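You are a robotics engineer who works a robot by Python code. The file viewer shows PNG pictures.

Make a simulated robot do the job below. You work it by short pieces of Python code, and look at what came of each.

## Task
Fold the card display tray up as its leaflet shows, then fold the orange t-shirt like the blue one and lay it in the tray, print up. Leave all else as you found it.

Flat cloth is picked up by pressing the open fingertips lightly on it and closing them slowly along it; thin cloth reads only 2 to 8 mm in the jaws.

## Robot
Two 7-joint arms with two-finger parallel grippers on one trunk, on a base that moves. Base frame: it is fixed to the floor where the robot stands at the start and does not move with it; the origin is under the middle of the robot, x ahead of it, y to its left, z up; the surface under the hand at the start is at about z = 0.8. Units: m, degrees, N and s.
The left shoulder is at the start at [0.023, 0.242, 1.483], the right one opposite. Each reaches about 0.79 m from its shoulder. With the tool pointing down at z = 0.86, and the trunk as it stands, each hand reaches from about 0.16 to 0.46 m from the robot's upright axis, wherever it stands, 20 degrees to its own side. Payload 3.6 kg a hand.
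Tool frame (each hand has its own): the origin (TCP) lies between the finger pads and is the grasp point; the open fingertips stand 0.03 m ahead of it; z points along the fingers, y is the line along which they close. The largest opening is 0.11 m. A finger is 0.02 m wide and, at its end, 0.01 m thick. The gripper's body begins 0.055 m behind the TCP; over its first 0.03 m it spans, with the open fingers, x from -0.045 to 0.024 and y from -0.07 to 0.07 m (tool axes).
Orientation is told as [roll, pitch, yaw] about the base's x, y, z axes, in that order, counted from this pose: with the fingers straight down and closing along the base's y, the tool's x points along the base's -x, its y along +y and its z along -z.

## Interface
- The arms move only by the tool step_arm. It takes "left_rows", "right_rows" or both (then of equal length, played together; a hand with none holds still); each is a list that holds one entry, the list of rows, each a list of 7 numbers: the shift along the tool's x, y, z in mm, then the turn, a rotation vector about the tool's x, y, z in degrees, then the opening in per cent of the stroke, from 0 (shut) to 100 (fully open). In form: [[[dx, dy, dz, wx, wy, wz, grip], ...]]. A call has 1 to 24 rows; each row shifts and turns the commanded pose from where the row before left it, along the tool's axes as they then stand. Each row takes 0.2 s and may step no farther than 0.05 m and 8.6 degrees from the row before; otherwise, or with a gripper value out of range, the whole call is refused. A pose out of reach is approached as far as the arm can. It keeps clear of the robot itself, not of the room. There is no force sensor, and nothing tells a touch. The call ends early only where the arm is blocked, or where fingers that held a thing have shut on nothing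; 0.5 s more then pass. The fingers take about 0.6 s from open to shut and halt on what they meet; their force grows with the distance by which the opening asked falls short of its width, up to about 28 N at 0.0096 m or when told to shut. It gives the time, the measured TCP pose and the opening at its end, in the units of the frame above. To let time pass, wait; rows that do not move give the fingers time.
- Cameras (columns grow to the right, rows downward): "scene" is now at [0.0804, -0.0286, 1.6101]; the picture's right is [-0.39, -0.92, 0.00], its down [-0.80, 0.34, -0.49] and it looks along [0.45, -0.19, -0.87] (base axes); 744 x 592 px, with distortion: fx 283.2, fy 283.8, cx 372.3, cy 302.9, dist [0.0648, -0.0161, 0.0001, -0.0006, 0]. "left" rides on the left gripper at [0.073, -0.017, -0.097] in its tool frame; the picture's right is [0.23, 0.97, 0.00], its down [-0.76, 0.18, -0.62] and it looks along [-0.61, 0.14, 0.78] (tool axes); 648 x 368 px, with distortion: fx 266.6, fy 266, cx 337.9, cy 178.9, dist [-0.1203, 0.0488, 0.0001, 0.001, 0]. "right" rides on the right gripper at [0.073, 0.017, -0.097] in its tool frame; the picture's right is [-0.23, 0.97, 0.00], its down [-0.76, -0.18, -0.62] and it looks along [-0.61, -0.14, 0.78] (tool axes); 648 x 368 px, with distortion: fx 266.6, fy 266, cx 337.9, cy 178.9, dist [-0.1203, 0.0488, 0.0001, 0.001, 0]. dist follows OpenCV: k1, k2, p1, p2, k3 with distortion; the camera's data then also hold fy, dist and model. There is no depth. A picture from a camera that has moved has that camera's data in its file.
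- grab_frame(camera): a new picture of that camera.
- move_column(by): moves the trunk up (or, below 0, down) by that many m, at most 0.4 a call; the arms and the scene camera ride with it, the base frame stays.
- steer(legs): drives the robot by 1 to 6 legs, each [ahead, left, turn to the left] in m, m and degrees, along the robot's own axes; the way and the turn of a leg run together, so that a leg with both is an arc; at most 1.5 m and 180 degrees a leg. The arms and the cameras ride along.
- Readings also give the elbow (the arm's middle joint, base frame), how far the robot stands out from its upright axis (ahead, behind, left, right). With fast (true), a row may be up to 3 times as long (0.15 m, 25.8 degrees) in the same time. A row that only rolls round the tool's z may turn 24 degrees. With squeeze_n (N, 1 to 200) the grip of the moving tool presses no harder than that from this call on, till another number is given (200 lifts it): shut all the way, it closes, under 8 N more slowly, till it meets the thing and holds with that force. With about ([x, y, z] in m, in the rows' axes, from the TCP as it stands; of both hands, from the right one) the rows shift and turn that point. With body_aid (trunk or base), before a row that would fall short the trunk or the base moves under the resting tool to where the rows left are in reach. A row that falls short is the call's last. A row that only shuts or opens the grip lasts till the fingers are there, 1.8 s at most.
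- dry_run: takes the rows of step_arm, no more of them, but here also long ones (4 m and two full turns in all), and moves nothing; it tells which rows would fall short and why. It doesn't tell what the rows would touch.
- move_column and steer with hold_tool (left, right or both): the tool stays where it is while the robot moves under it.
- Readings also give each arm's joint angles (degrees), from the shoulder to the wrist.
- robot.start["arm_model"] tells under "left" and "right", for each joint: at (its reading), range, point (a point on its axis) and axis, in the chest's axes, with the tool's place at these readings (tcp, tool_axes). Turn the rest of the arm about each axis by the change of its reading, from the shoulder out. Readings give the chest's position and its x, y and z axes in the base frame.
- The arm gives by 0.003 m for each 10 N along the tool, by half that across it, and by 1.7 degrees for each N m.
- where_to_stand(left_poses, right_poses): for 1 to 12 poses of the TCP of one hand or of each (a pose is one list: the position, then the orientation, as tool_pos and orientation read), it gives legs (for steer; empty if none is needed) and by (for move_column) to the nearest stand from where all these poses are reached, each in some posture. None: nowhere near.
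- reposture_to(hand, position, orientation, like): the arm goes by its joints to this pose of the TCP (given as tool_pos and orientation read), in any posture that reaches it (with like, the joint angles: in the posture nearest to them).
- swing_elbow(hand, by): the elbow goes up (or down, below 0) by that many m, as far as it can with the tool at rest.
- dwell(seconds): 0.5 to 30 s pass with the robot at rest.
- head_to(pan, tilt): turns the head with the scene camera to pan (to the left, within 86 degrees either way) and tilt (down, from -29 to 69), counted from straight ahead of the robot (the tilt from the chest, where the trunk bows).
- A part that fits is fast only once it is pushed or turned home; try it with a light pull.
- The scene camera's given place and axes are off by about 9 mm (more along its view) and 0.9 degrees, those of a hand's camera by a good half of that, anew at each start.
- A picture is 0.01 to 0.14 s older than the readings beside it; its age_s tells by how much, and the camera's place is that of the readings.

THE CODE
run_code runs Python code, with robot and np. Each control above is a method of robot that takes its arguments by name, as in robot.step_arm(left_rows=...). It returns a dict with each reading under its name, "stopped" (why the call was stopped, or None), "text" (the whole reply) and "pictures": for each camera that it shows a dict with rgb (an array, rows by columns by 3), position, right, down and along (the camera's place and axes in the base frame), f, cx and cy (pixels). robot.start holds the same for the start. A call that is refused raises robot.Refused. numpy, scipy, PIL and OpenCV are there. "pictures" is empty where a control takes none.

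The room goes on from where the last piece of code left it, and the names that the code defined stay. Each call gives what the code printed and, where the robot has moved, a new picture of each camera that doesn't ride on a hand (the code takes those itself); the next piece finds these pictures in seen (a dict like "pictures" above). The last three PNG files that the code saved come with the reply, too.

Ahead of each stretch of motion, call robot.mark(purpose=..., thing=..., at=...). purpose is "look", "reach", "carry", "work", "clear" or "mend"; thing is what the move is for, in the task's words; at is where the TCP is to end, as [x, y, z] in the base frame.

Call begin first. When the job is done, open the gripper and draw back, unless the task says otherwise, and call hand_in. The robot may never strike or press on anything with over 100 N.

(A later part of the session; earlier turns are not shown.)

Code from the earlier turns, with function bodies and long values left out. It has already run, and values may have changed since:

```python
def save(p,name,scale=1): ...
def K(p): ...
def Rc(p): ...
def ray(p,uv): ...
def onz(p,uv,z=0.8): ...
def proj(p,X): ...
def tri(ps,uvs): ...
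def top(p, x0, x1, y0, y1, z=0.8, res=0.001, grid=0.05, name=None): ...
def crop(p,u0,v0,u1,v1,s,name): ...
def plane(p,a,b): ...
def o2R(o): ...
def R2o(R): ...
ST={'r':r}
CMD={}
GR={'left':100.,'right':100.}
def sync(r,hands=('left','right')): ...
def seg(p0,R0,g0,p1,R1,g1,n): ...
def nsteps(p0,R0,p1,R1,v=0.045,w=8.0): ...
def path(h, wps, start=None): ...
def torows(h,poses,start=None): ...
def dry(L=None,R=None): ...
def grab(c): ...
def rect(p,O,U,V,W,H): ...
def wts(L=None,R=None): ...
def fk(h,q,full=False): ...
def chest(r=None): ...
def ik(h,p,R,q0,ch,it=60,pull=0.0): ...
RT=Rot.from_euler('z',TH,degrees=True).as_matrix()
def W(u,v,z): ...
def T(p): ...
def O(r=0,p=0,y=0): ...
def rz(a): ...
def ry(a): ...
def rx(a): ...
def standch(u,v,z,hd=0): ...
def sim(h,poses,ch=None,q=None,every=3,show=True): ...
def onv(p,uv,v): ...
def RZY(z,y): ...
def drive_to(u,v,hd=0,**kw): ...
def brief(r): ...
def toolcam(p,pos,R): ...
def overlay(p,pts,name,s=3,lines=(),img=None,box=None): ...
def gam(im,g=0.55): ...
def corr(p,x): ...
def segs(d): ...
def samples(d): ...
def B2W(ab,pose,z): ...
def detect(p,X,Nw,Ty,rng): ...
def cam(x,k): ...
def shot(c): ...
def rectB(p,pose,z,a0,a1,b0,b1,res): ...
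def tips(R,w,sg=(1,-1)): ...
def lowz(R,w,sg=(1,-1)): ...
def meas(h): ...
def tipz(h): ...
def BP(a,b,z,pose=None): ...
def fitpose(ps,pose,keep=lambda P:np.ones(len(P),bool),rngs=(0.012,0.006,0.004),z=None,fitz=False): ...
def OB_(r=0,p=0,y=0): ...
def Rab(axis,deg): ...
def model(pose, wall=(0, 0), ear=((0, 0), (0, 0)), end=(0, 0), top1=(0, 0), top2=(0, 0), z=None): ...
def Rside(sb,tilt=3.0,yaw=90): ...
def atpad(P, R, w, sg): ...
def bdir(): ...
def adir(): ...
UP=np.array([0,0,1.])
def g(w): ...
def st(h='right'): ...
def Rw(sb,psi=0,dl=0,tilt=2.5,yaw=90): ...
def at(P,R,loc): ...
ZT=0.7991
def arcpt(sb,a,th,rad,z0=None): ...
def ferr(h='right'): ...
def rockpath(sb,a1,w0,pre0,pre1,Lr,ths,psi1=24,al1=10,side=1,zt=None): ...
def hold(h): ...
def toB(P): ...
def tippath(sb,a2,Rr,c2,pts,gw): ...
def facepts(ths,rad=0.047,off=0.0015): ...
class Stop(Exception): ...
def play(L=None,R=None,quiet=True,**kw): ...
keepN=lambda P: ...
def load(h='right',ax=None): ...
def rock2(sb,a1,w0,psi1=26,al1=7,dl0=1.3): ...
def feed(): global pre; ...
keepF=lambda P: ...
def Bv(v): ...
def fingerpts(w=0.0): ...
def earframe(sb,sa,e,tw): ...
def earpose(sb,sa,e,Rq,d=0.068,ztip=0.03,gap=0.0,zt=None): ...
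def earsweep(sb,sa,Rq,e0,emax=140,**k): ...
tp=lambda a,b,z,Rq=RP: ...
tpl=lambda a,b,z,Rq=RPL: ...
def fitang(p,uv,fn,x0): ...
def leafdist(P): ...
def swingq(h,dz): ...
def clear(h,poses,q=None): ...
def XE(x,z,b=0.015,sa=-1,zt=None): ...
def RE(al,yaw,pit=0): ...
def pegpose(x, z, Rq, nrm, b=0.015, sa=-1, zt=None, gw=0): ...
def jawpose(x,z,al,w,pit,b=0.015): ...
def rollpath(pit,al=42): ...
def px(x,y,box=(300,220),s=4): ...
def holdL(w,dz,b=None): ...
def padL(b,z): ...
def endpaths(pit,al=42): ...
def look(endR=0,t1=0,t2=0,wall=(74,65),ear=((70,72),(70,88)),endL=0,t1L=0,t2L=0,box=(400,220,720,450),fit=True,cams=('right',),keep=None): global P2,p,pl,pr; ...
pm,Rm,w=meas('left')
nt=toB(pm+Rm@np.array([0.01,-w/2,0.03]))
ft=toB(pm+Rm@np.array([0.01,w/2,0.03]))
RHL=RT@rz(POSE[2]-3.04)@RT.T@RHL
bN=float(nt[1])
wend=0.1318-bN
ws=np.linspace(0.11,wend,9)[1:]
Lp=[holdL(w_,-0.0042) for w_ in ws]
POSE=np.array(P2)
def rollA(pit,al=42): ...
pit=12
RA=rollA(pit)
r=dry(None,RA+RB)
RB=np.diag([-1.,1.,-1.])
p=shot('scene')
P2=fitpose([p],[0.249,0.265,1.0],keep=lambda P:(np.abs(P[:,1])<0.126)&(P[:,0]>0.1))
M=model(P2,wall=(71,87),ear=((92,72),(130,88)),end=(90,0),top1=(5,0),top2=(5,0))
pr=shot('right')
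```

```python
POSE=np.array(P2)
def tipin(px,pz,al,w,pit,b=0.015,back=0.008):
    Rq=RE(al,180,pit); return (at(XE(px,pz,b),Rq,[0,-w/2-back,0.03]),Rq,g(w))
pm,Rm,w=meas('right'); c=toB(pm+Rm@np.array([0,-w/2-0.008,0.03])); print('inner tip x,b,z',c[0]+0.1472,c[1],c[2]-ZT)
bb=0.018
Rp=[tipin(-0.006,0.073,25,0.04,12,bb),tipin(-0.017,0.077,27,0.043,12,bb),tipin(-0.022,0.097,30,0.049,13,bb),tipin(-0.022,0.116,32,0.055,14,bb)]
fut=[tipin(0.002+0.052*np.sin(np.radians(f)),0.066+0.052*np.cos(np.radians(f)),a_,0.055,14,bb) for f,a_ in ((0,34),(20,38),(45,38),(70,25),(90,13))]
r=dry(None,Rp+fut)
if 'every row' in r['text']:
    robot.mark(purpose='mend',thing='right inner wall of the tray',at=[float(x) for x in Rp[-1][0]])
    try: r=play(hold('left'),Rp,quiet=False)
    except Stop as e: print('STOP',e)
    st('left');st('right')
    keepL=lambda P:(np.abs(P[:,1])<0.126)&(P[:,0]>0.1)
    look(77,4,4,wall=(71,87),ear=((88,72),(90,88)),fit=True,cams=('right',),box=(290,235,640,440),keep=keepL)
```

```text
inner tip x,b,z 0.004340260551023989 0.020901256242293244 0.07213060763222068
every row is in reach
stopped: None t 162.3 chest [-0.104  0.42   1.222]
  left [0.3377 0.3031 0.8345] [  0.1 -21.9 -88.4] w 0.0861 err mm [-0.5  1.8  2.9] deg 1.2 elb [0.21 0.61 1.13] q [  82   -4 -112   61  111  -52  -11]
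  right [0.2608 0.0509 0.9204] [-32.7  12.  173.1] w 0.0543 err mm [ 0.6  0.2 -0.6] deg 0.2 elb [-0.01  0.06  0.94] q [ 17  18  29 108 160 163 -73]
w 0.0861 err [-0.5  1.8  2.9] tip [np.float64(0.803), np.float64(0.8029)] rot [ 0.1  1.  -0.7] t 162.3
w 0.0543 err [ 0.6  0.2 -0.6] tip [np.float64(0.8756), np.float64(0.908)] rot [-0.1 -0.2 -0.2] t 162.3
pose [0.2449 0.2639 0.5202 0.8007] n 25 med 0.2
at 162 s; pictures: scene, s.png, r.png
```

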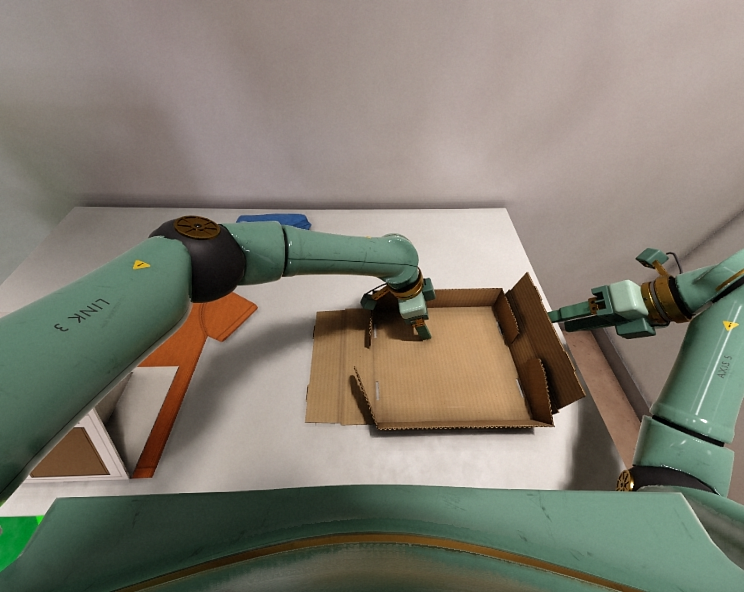

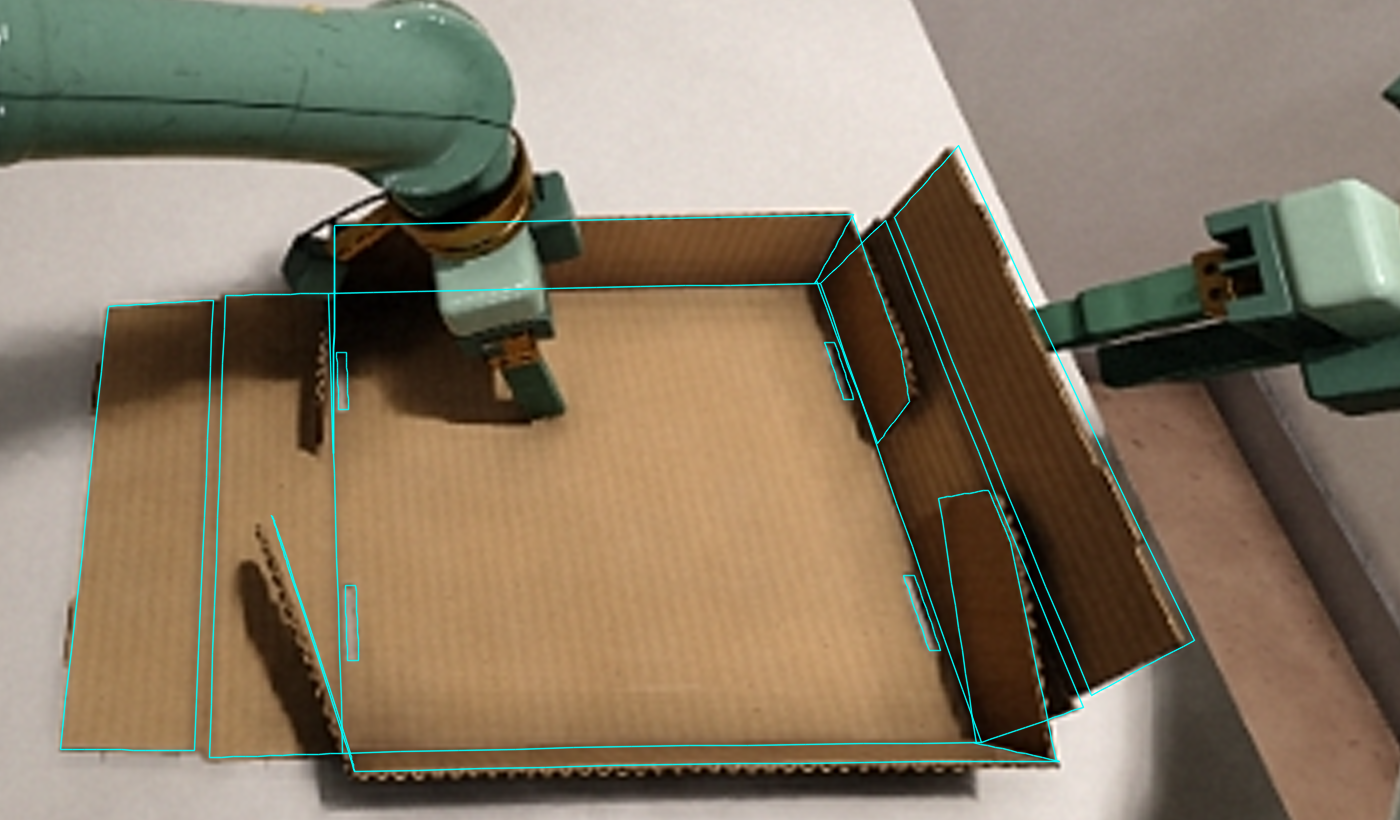

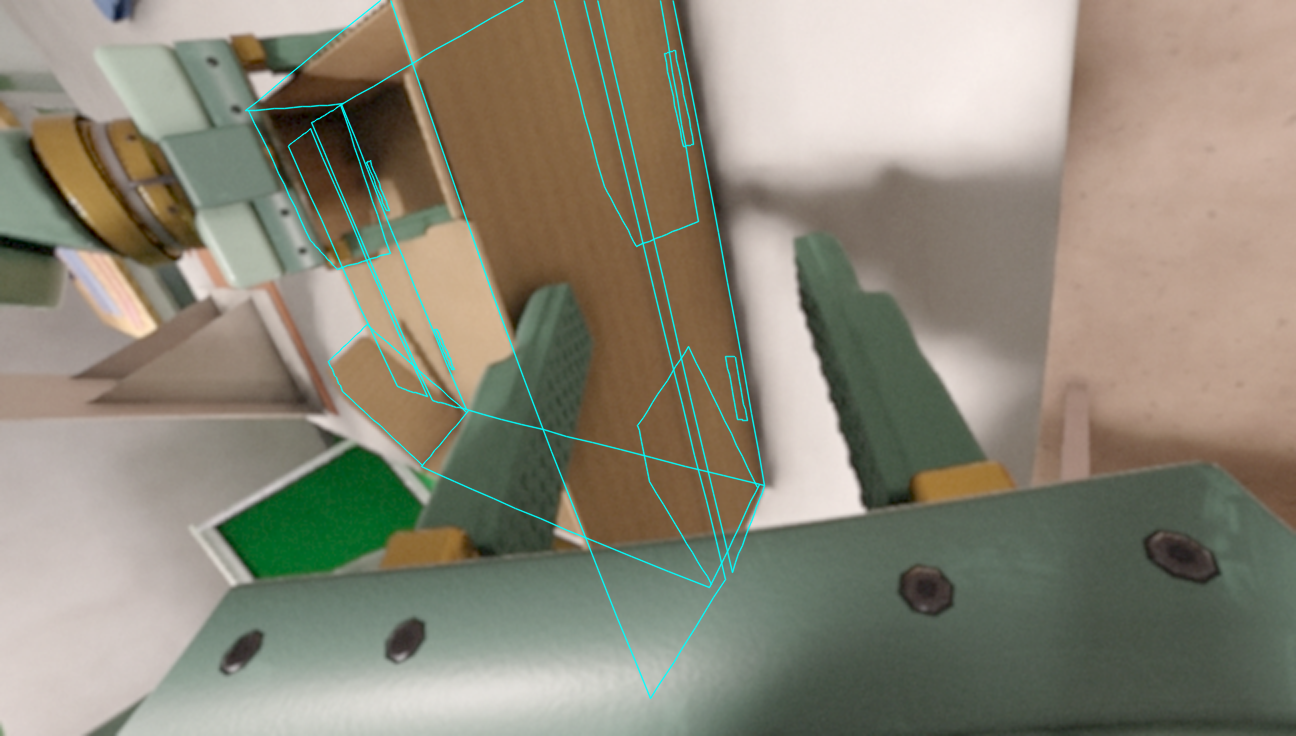

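```python
POSE=np.array(P2)
def chain(th,phi,r,sh=0.5):
    # th outer wall angle from flat; phi inner flap angle from vertical (inward +); returns point on outer face, outward normal
    d=lambda a:np.array([np.sin(np.radians(a)),np.cos(np.radians(a))])
    a0=th-90; F=np.array([0,0.00125])+0.0618*d(a0); S=F+0.007*d(a0+(phi-a0)*sh); n=d(phi-90)
    return S+r*d(phi)+0.00125*n,n,F,S
OX=0.0015
def rollpose(th,phi,r,al,w,pit,b=0.018,sa=-1,zt=None,ox=None,Rf=None):
    Rq=(Rf or (lambda al,pit:RE(al,180,pit)))(al,pit); P_,n,F,S=chain(th,phi,r); n3=Bv([-sa*n[0],0,n[1]])
    sy=np.sign((Rq[:,1]@adir())*(-sa))     # sign of the inner finger along tool y
    cs=np.array([[x_,sy*(w/2+y_),0.03] for x_ in(-0.009,0.009) for y_ in(0,0.008)])@Rq.T; m=cs.mean(0)
    lead=((m-cs)@n3).max()
    return (XE(P_[0]-(OX if ox is None else ox),P_[1],b,sa,zt)+n3*lead-m,Rq,g(w))
def tipsxz(q,sa=-1,zt=None):
    pp,Rq,gg=q; w=gg*0.0011; o=[]
    for y_ in(-w/2,w/2):
        c=toB(pp+Rq@np.array([0,y_,0.03])); o+=[0.1472-sa*c[0],c[2]-(ZT if zt is None else zt)]
    return np.round(o,4)
print(tipsxz((CMD['right'][0],CMD['right'][1],GR['right'])),tipsxz(rollpose(80,-7,0.044,32,0.055,14)))
tab=[(84,3,33),(88,14,35),(89,26,36),(89,38,35),(88,50,32),(88,62,27),(88,74,21),(88,86,15),(88,98,9)]
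RQ=[rollpose(th,f,0.044,a_,0.056,14) for th,f,a_ in tab]
for q in RQ: print(tipsxz(q))
r=dry(None,RQ)
if 'every row' in r['text']:
    robot.mark(purpose='work',thing='right inner wall of the tray (roll in)',at=[float(x) for x in RQ[-1][0]])
    try: r=play([(CMD['left'][0]-UP*0.0008,CMD['left'][1],GR['left'])],RQ[:6],quiet=False)
    except Stop as e: print('STOP',e)
    st('left');st('right')
    look(88,32,32,wall=(73,87),ear=((100,72),(90,88)),fit=True,cams=('right',),box=(290,235,640,440),keep=keepL)
```

```text
[-0.0274  0.1118 -0.0741  0.0826] [-0.0278  0.1099 -0.0744  0.0807]
[-0.015   0.1118 -0.0619  0.0813]
[-0.0009  0.1117 -0.0468  0.0796]
[ 0.0104  0.1093 -0.0349  0.0764]
[ 0.0199  0.1048 -0.026   0.0727]
[ 0.027   0.0986 -0.0205  0.0689]
[ 0.0335  0.091  -0.0164  0.0656]
[ 0.038   0.083  -0.0143  0.0629]
[ 0.0408  0.0744 -0.0133  0.0599]
[ 0.0418  0.0654 -0.0135  0.0566]
every row is in reach
stopped: None t 163.9 chest [-0.104  0.42   1.222]
  left [0.3378 0.3031 0.8345] [  0.1 -21.9 -88.4] w 0.0861 err mm [-0.4  1.8  3.7] deg 1.2 elb [0.21 0.61 1.13] q [  82   -4 -112   60  111  -52  -11]
  right [0.2571 0.1125 0.9047] [-28.4  12.7 173.6] w 0.0572 err mm [0.  0.4 1.4] deg 0.8 elb [-0.02  0.11  0.92] q [ 14   9  23 116 152 159 -68]
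w 0.0861 err [-0.4  1.8  3.7] tip [np.float64(0.803), np.float64(0.8029)] rot [ 0.1  1.  -0.7] t 163.9
w 0.0572 err [0.  0.4 1.4] tip [np.float64(0.8602), np.float64(0.89)] rot [ 0.6 -0.3 -0.3] t 163.9
pose [0.2453 0.2638 0.5638 0.8007] n 25 med 0.22
at 164 s; pictures: scene, s.png, r.png
```

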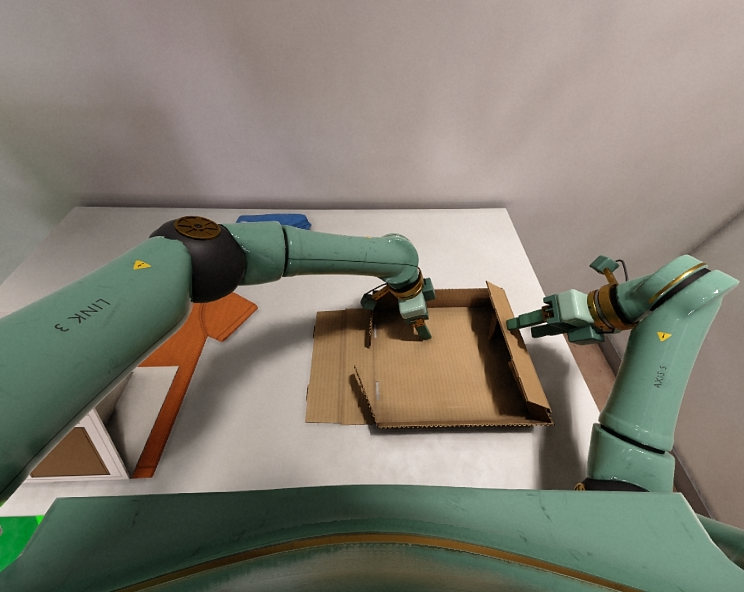

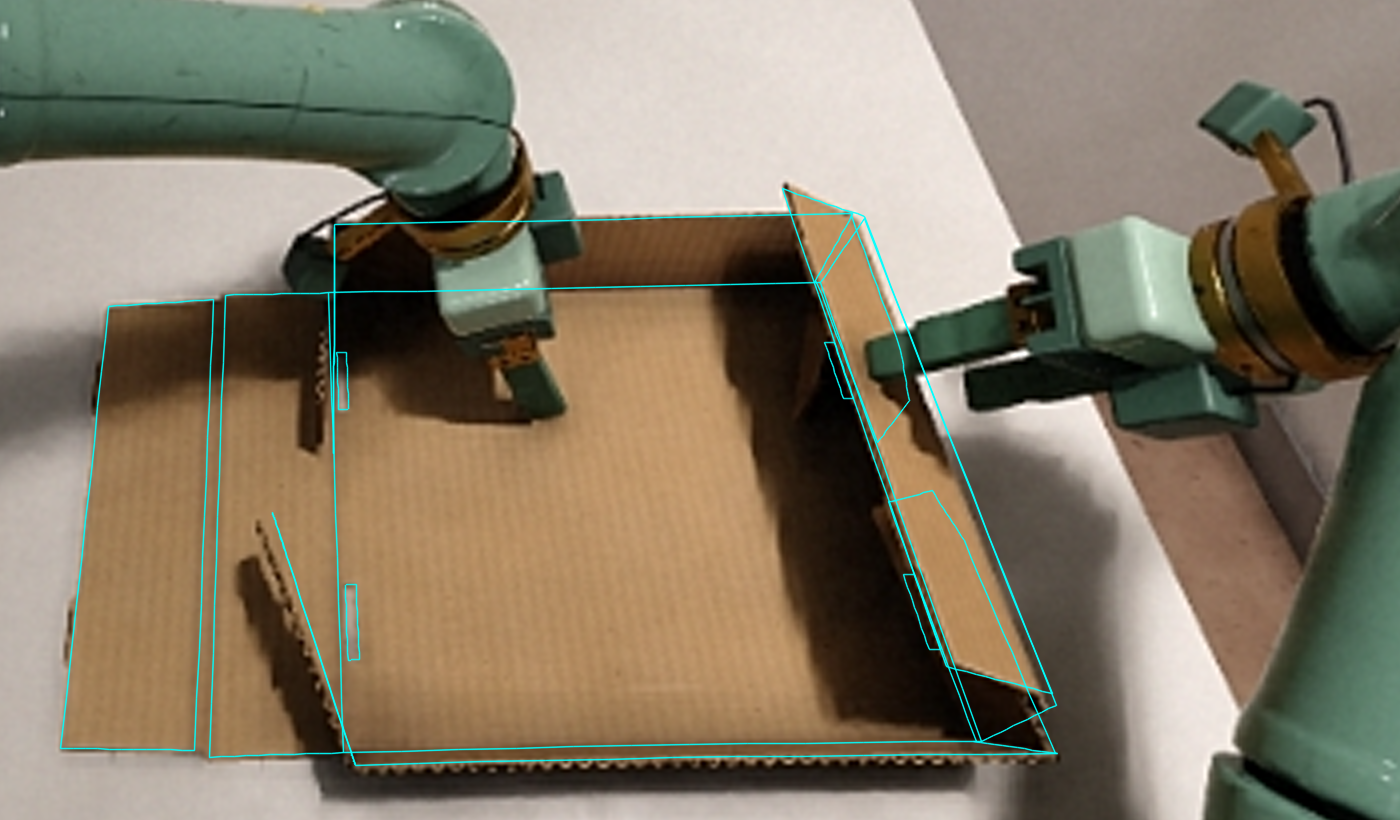

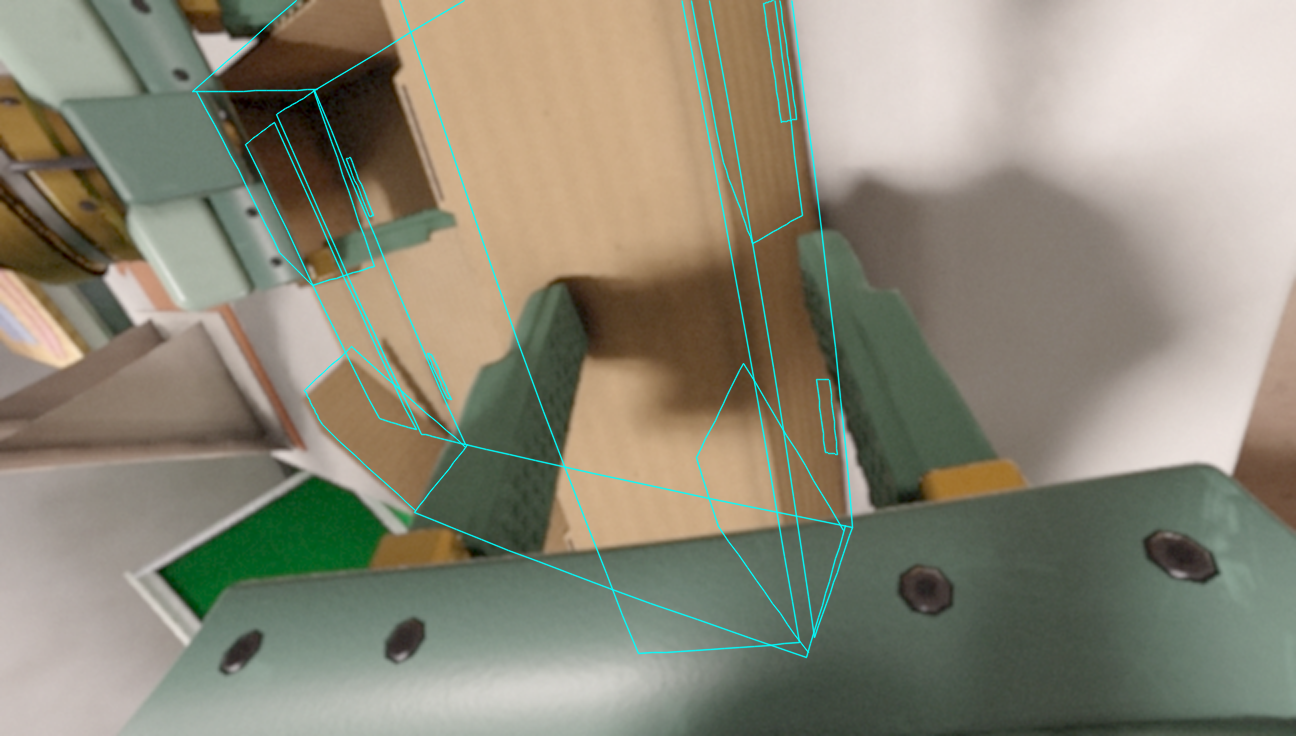

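```python
tab=[(84,70,23),(82,80,18),(82,90,13),(82,99,9)]
RQ=[rollpose(th,f,0.044,a_,0.056,14) for th,f,a_ in tab]
for q in RQ: print(tipsxz(q))
try: r=play(hold('left'),RQ,quiet=False)
except Stop as e: print('STOP',e)
st('left');st('right')
look(86,50,50,wall=(84,87),ear=((100,72),(90,88)),fit=True,cams=('right',),box=(290,235,640,440),keep=keepL)
overlay(p,[],'s2.png',8,img=gam(p['rgb'],0.45),box=(440,265,600,440))
```

```text
[ 0.0322  0.0855 -0.0194  0.0637]
[ 0.0329  0.0784 -0.0204  0.0611]
[ 0.0346  0.0711 -0.02    0.0585]
[ 0.0351  0.0643 -0.0202  0.0556]
stopped: None t 165.1 chest [-0.104  0.42   1.222]
  left [0.3375 0.3032 0.8345] [  0.2 -22.  -88.3] w 0.0857 err mm [-0.7  1.9  3.7] deg 1.1 elb [0.21 0.61 1.13] q [  82   -4 -112   61  110  -52  -11]
  right [0.2573 0.1212 0.8897] [-10.1  14.1 177.8] w 0.0553 err mm [0.3 1.5 1.9] deg 0.9 elb [-0.03  0.12  0.92] q [ 12   9  11 122 139 152 -62]
w 0.0857 err [-0.7  1.9  3.7] tip [np.float64(0.8031), np.float64(0.8028)] rot [-0.   0.9 -0.5] t 165.1
w 0.0553 err [0.3 1.5 1.9] tip [np.float64(0.8527), np.float64(0.8633)] rot [ 0.8 -0.3 -0.3] t 165.1
pose [0.2447 0.264  0.4774 0.8007] n 28 med 0.2
at 165 s; pictures: scene, s.png, r.png, s2.png
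```

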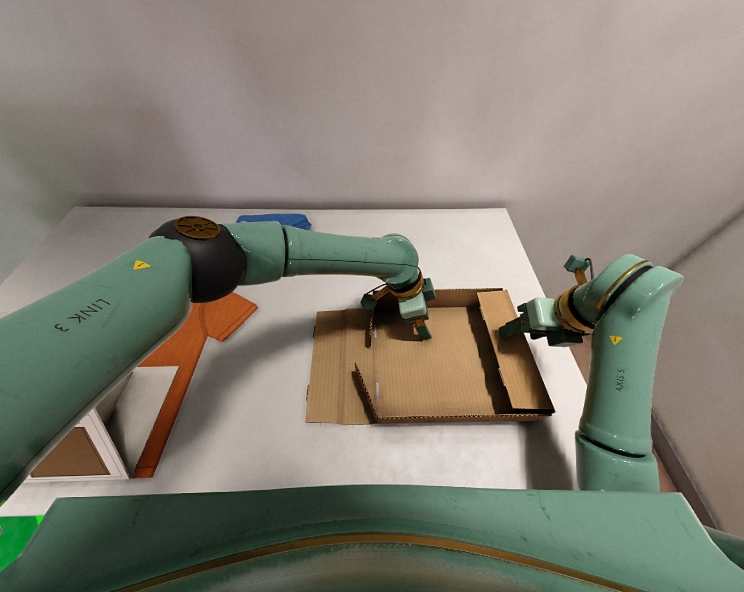

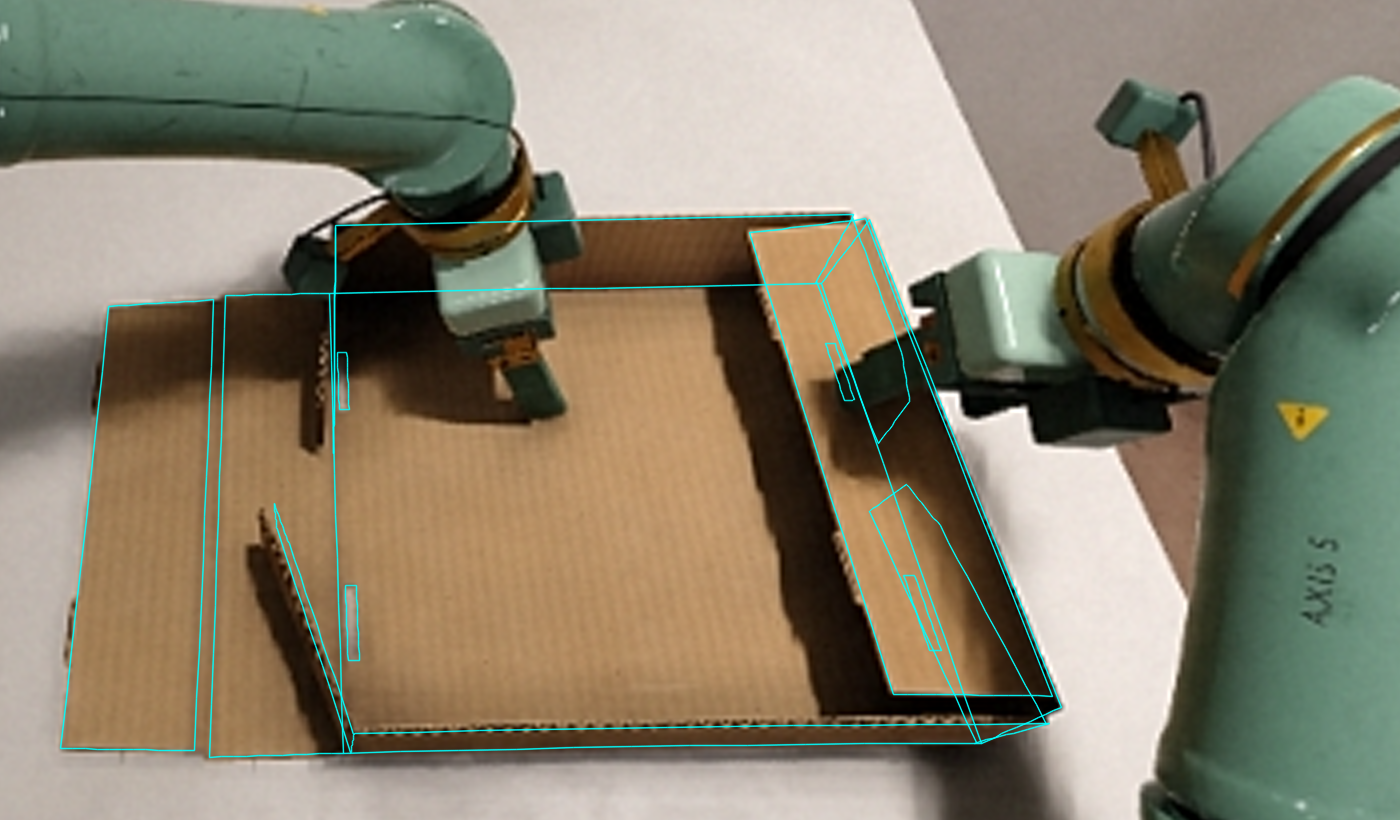

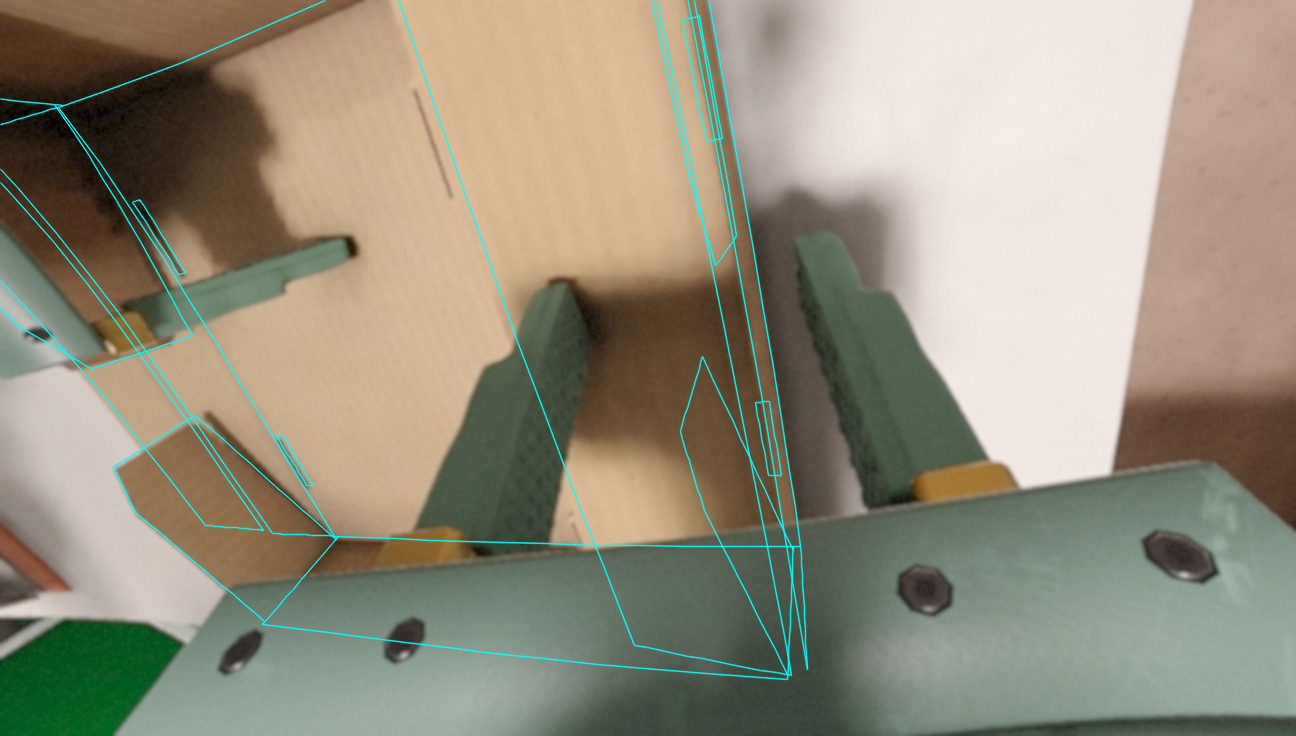

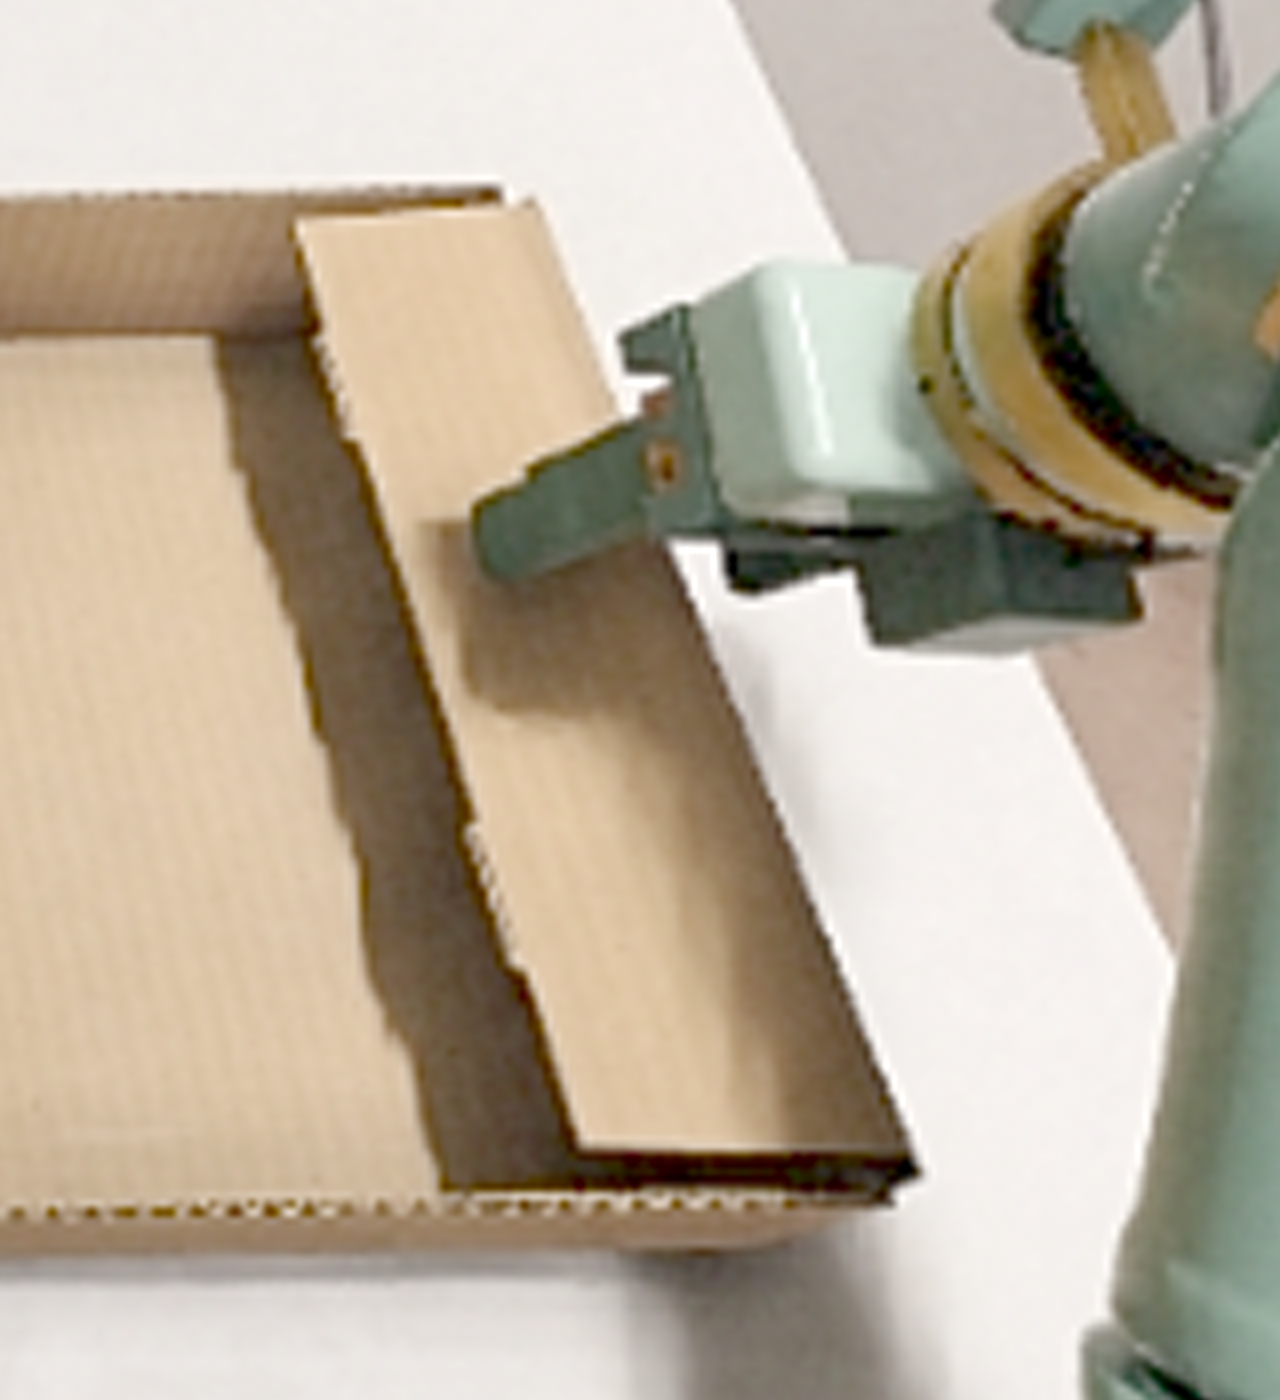

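```python
POSE=np.array(P2)
def pinchpose(th,phi,r,al,xo,pit,b=0.018,sa=-1,zt=None,ox=0.002,Rf=None,dz=0.002):
    # inner pad's tip on the flap, outer pad's tip at told x = xo
    Rq=(Rf or (lambda al,pit:RE(al,180,pit)))(al,pit); P_,n,F,S=chain(th,phi,r); x=P_[0]-ox; w=(x-xo)/np.cos(np.radians(al))
    sy=np.sign((Rq[:,1]@adir())*(-sa))
    return (at(XE(x,P_[1]+dz,b,sa,zt),Rq,[0,sy*w/2,0.03]),Rq,g(w))
RQ=[pinchpose(th,f,0.038,a_,xo,14) for th,f,a_,xo in ((86,107,6,-0.015),(86,115,3,-0.011),(86,123,1,-0.008),(86,131,0,-0.0075))]
for q in RQ: print(tipsxz(q),round(q[2]*0.0011,4))
try: r=play(hold('left'),RQ,quiet=False)
except Stop as e: print('STOP',e)
st('left');st('right')
look(86,66,66,wall=(88,87),ear=((92,72),(90,88)),fit=True,cams=('right',),box=(290,235,640,440),keep=keepL)
overlay(p,[],'s2.png',8,img=gam(p['rgb'],0.45),box=(440,265,600,440))
```

```text
[ 0.0359  0.0593 -0.015   0.054 ] 0.0512
[ 0.0344  0.0539 -0.011   0.0516] 0.0455
[ 0.0323  0.0488 -0.008   0.0481] 0.0403
[ 0.0295  0.044  -0.0075  0.044 ] 0.037
stopped: None t 166.4 chest [-0.104  0.42   1.222]
  left [0.3369 0.3023 0.8344] [  0.1 -22.2 -88. ] w 0.0854 err mm [-1.3  1.   3.6] deg 1.1 elb [0.21 0.61 1.13] q [  82   -4 -112   61  110  -52  -11]
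  right [0.2571 0.1299 0.8745] [  -0.3   14.3 -179.7] w 0.0374 err mm [0.5 2.1 2.3] deg 0.4 elb [-0.04  0.13  0.91] q [ 10   7   5 122 131 146 -59]
w 0.0854 err [-1.3  1.   3.6] tip [np.float64(0.8029), np.float64(0.8028)] rot [-0.2  1.  -0.3] t 166.4
w 0.0374 err [0.5 2.1 2.3] tip [np.float64(0.8428), np.float64(0.8431)] rot [ 0.3 -0.3 -0.1] t 166.4
pose [0.2448 0.2624 0.7545 0.8007] n 26 med 0.21
at 167 s; pictures: scene, s.png, r.png, s2.png
```

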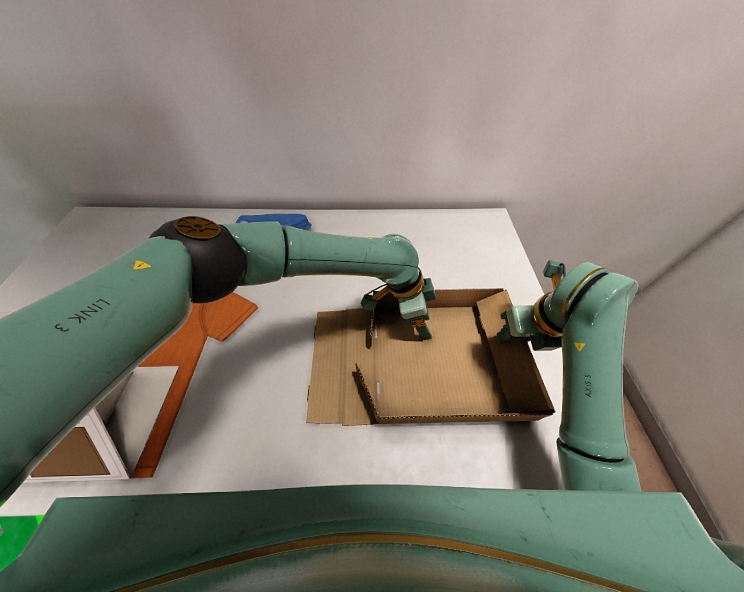

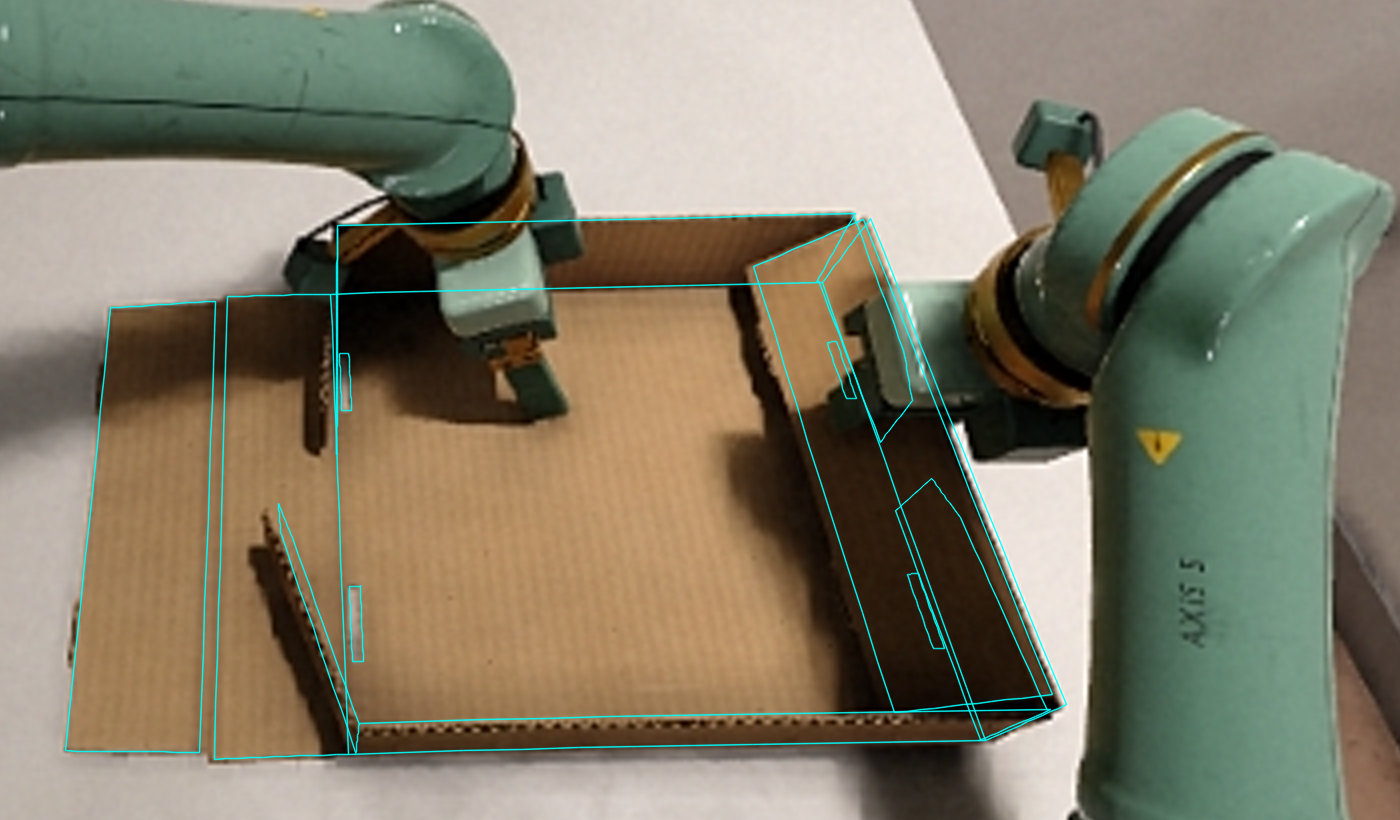

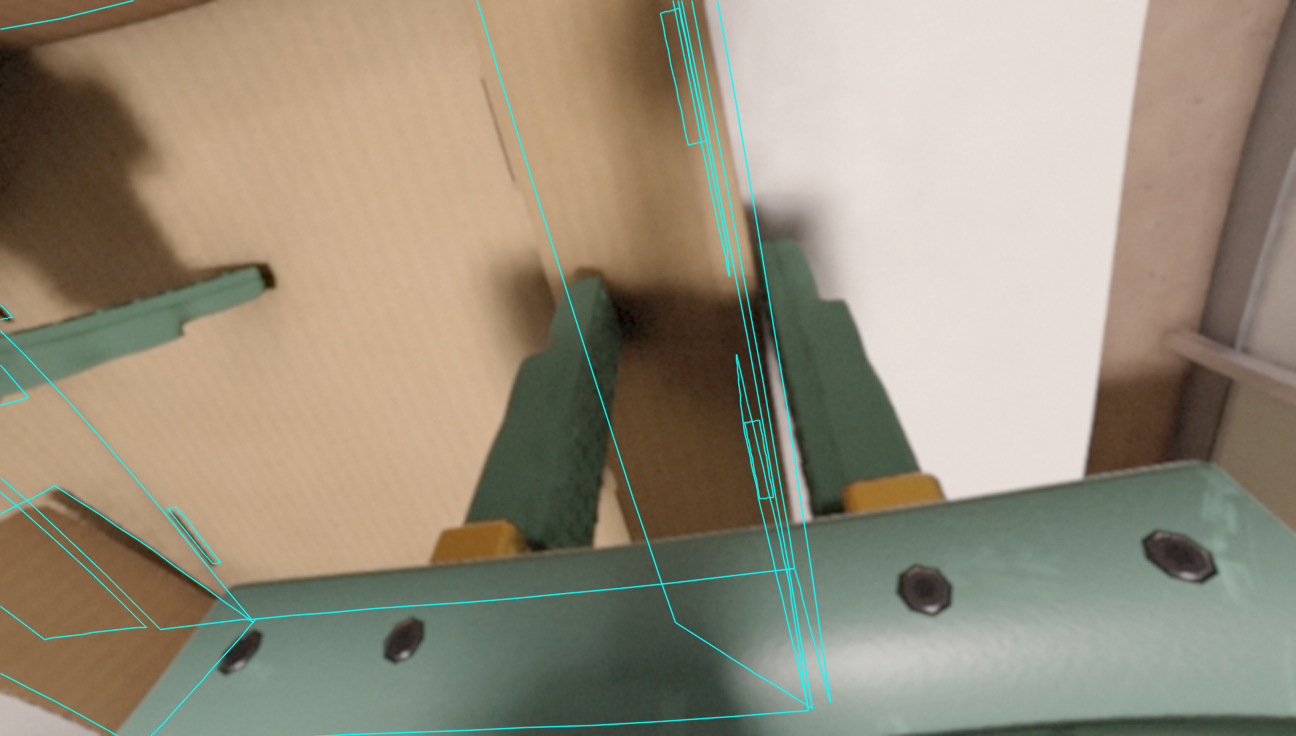

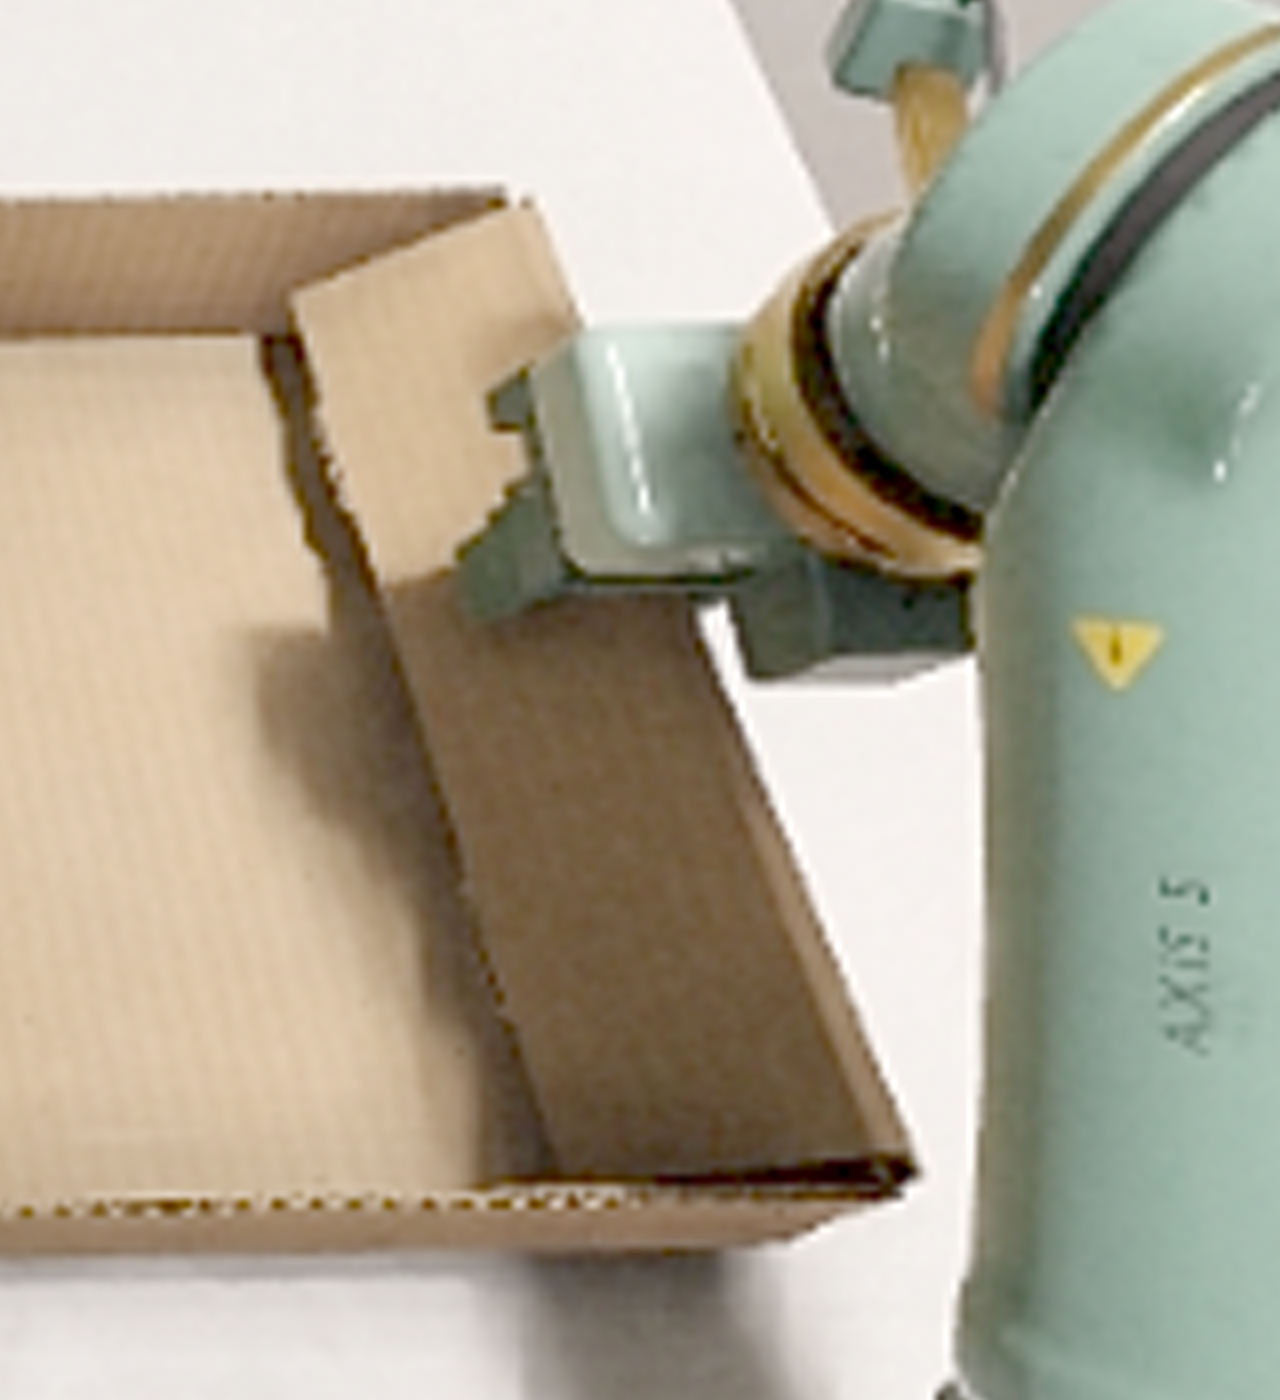

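```python
POSE=np.array(P2)
RQ=[pinchpose(th,f,0.038,0,xo,14,ox=0.001) for th,f,xo in ((88,138,-0.005),(88,146,-0.004),(88,154,-0.0035),(88,161,-0.003),(88,168,-0.003))]
for q in RQ: print(tipsxz(q),round(q[2]*0.0011,4))
try: r=play(hold('left'),RQ,quiet=False)
except Stop as e: print('STOP',e)
st('left');st('right')
look(88,84,84,wall=(86,87),ear=((90,72),(90,88)),fit=True,cams=('right',),box=(290,235,640,440),keep=keepL)
overlay(p,[],'s2.png',8,img=gam(p['rgb'],0.45),box=(440,265,600,440))
```

```text
[ 0.0297  0.0402 -0.005   0.0402] 0.0347
[ 0.0258  0.0364 -0.004   0.0364] 0.0298
[ 0.0214  0.0331 -0.0035  0.0331] 0.0249
[ 0.0173  0.0308 -0.003   0.0308] 0.0203
[ 0.0129  0.029  -0.003   0.029 ] 0.0159
stopped: None t 167.9 chest [-0.105  0.421  1.222]
  left [0.3367 0.3022 0.8346] [  0.3 -22.4 -88. ] w 0.0852 err mm [-1.5  0.9  3.8] deg 0.9 elb [0.21 0.61 1.13] q [  82   -4 -112   61  110  -52  -11]
  right [0.2573 0.123  0.8641] [  -0.8   14.3 -179.5] w 0.0192 err mm [-0.2  2.7  6.9] deg 0.8 elb [-0.04  0.14  0.91] q [  9   5   7 120 133 141 -59]
w 0.0852 err [-1.5  0.9  3.8] tip [np.float64(0.8033), np.float64(0.8028)] rot [-0.4  0.8 -0.2] t 167.9
w 0.0192 err [-0.2  2.7  6.9] tip [np.float64(0.8323), np.float64(0.8327)] rot [ 0.8 -0.3 -0.1] t 167.9
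pose [0.2442 0.2619 0.624  0.8007] n 28 med 0.26
at 168 s; pictures: scene, s.png, r.png, s2.png
```

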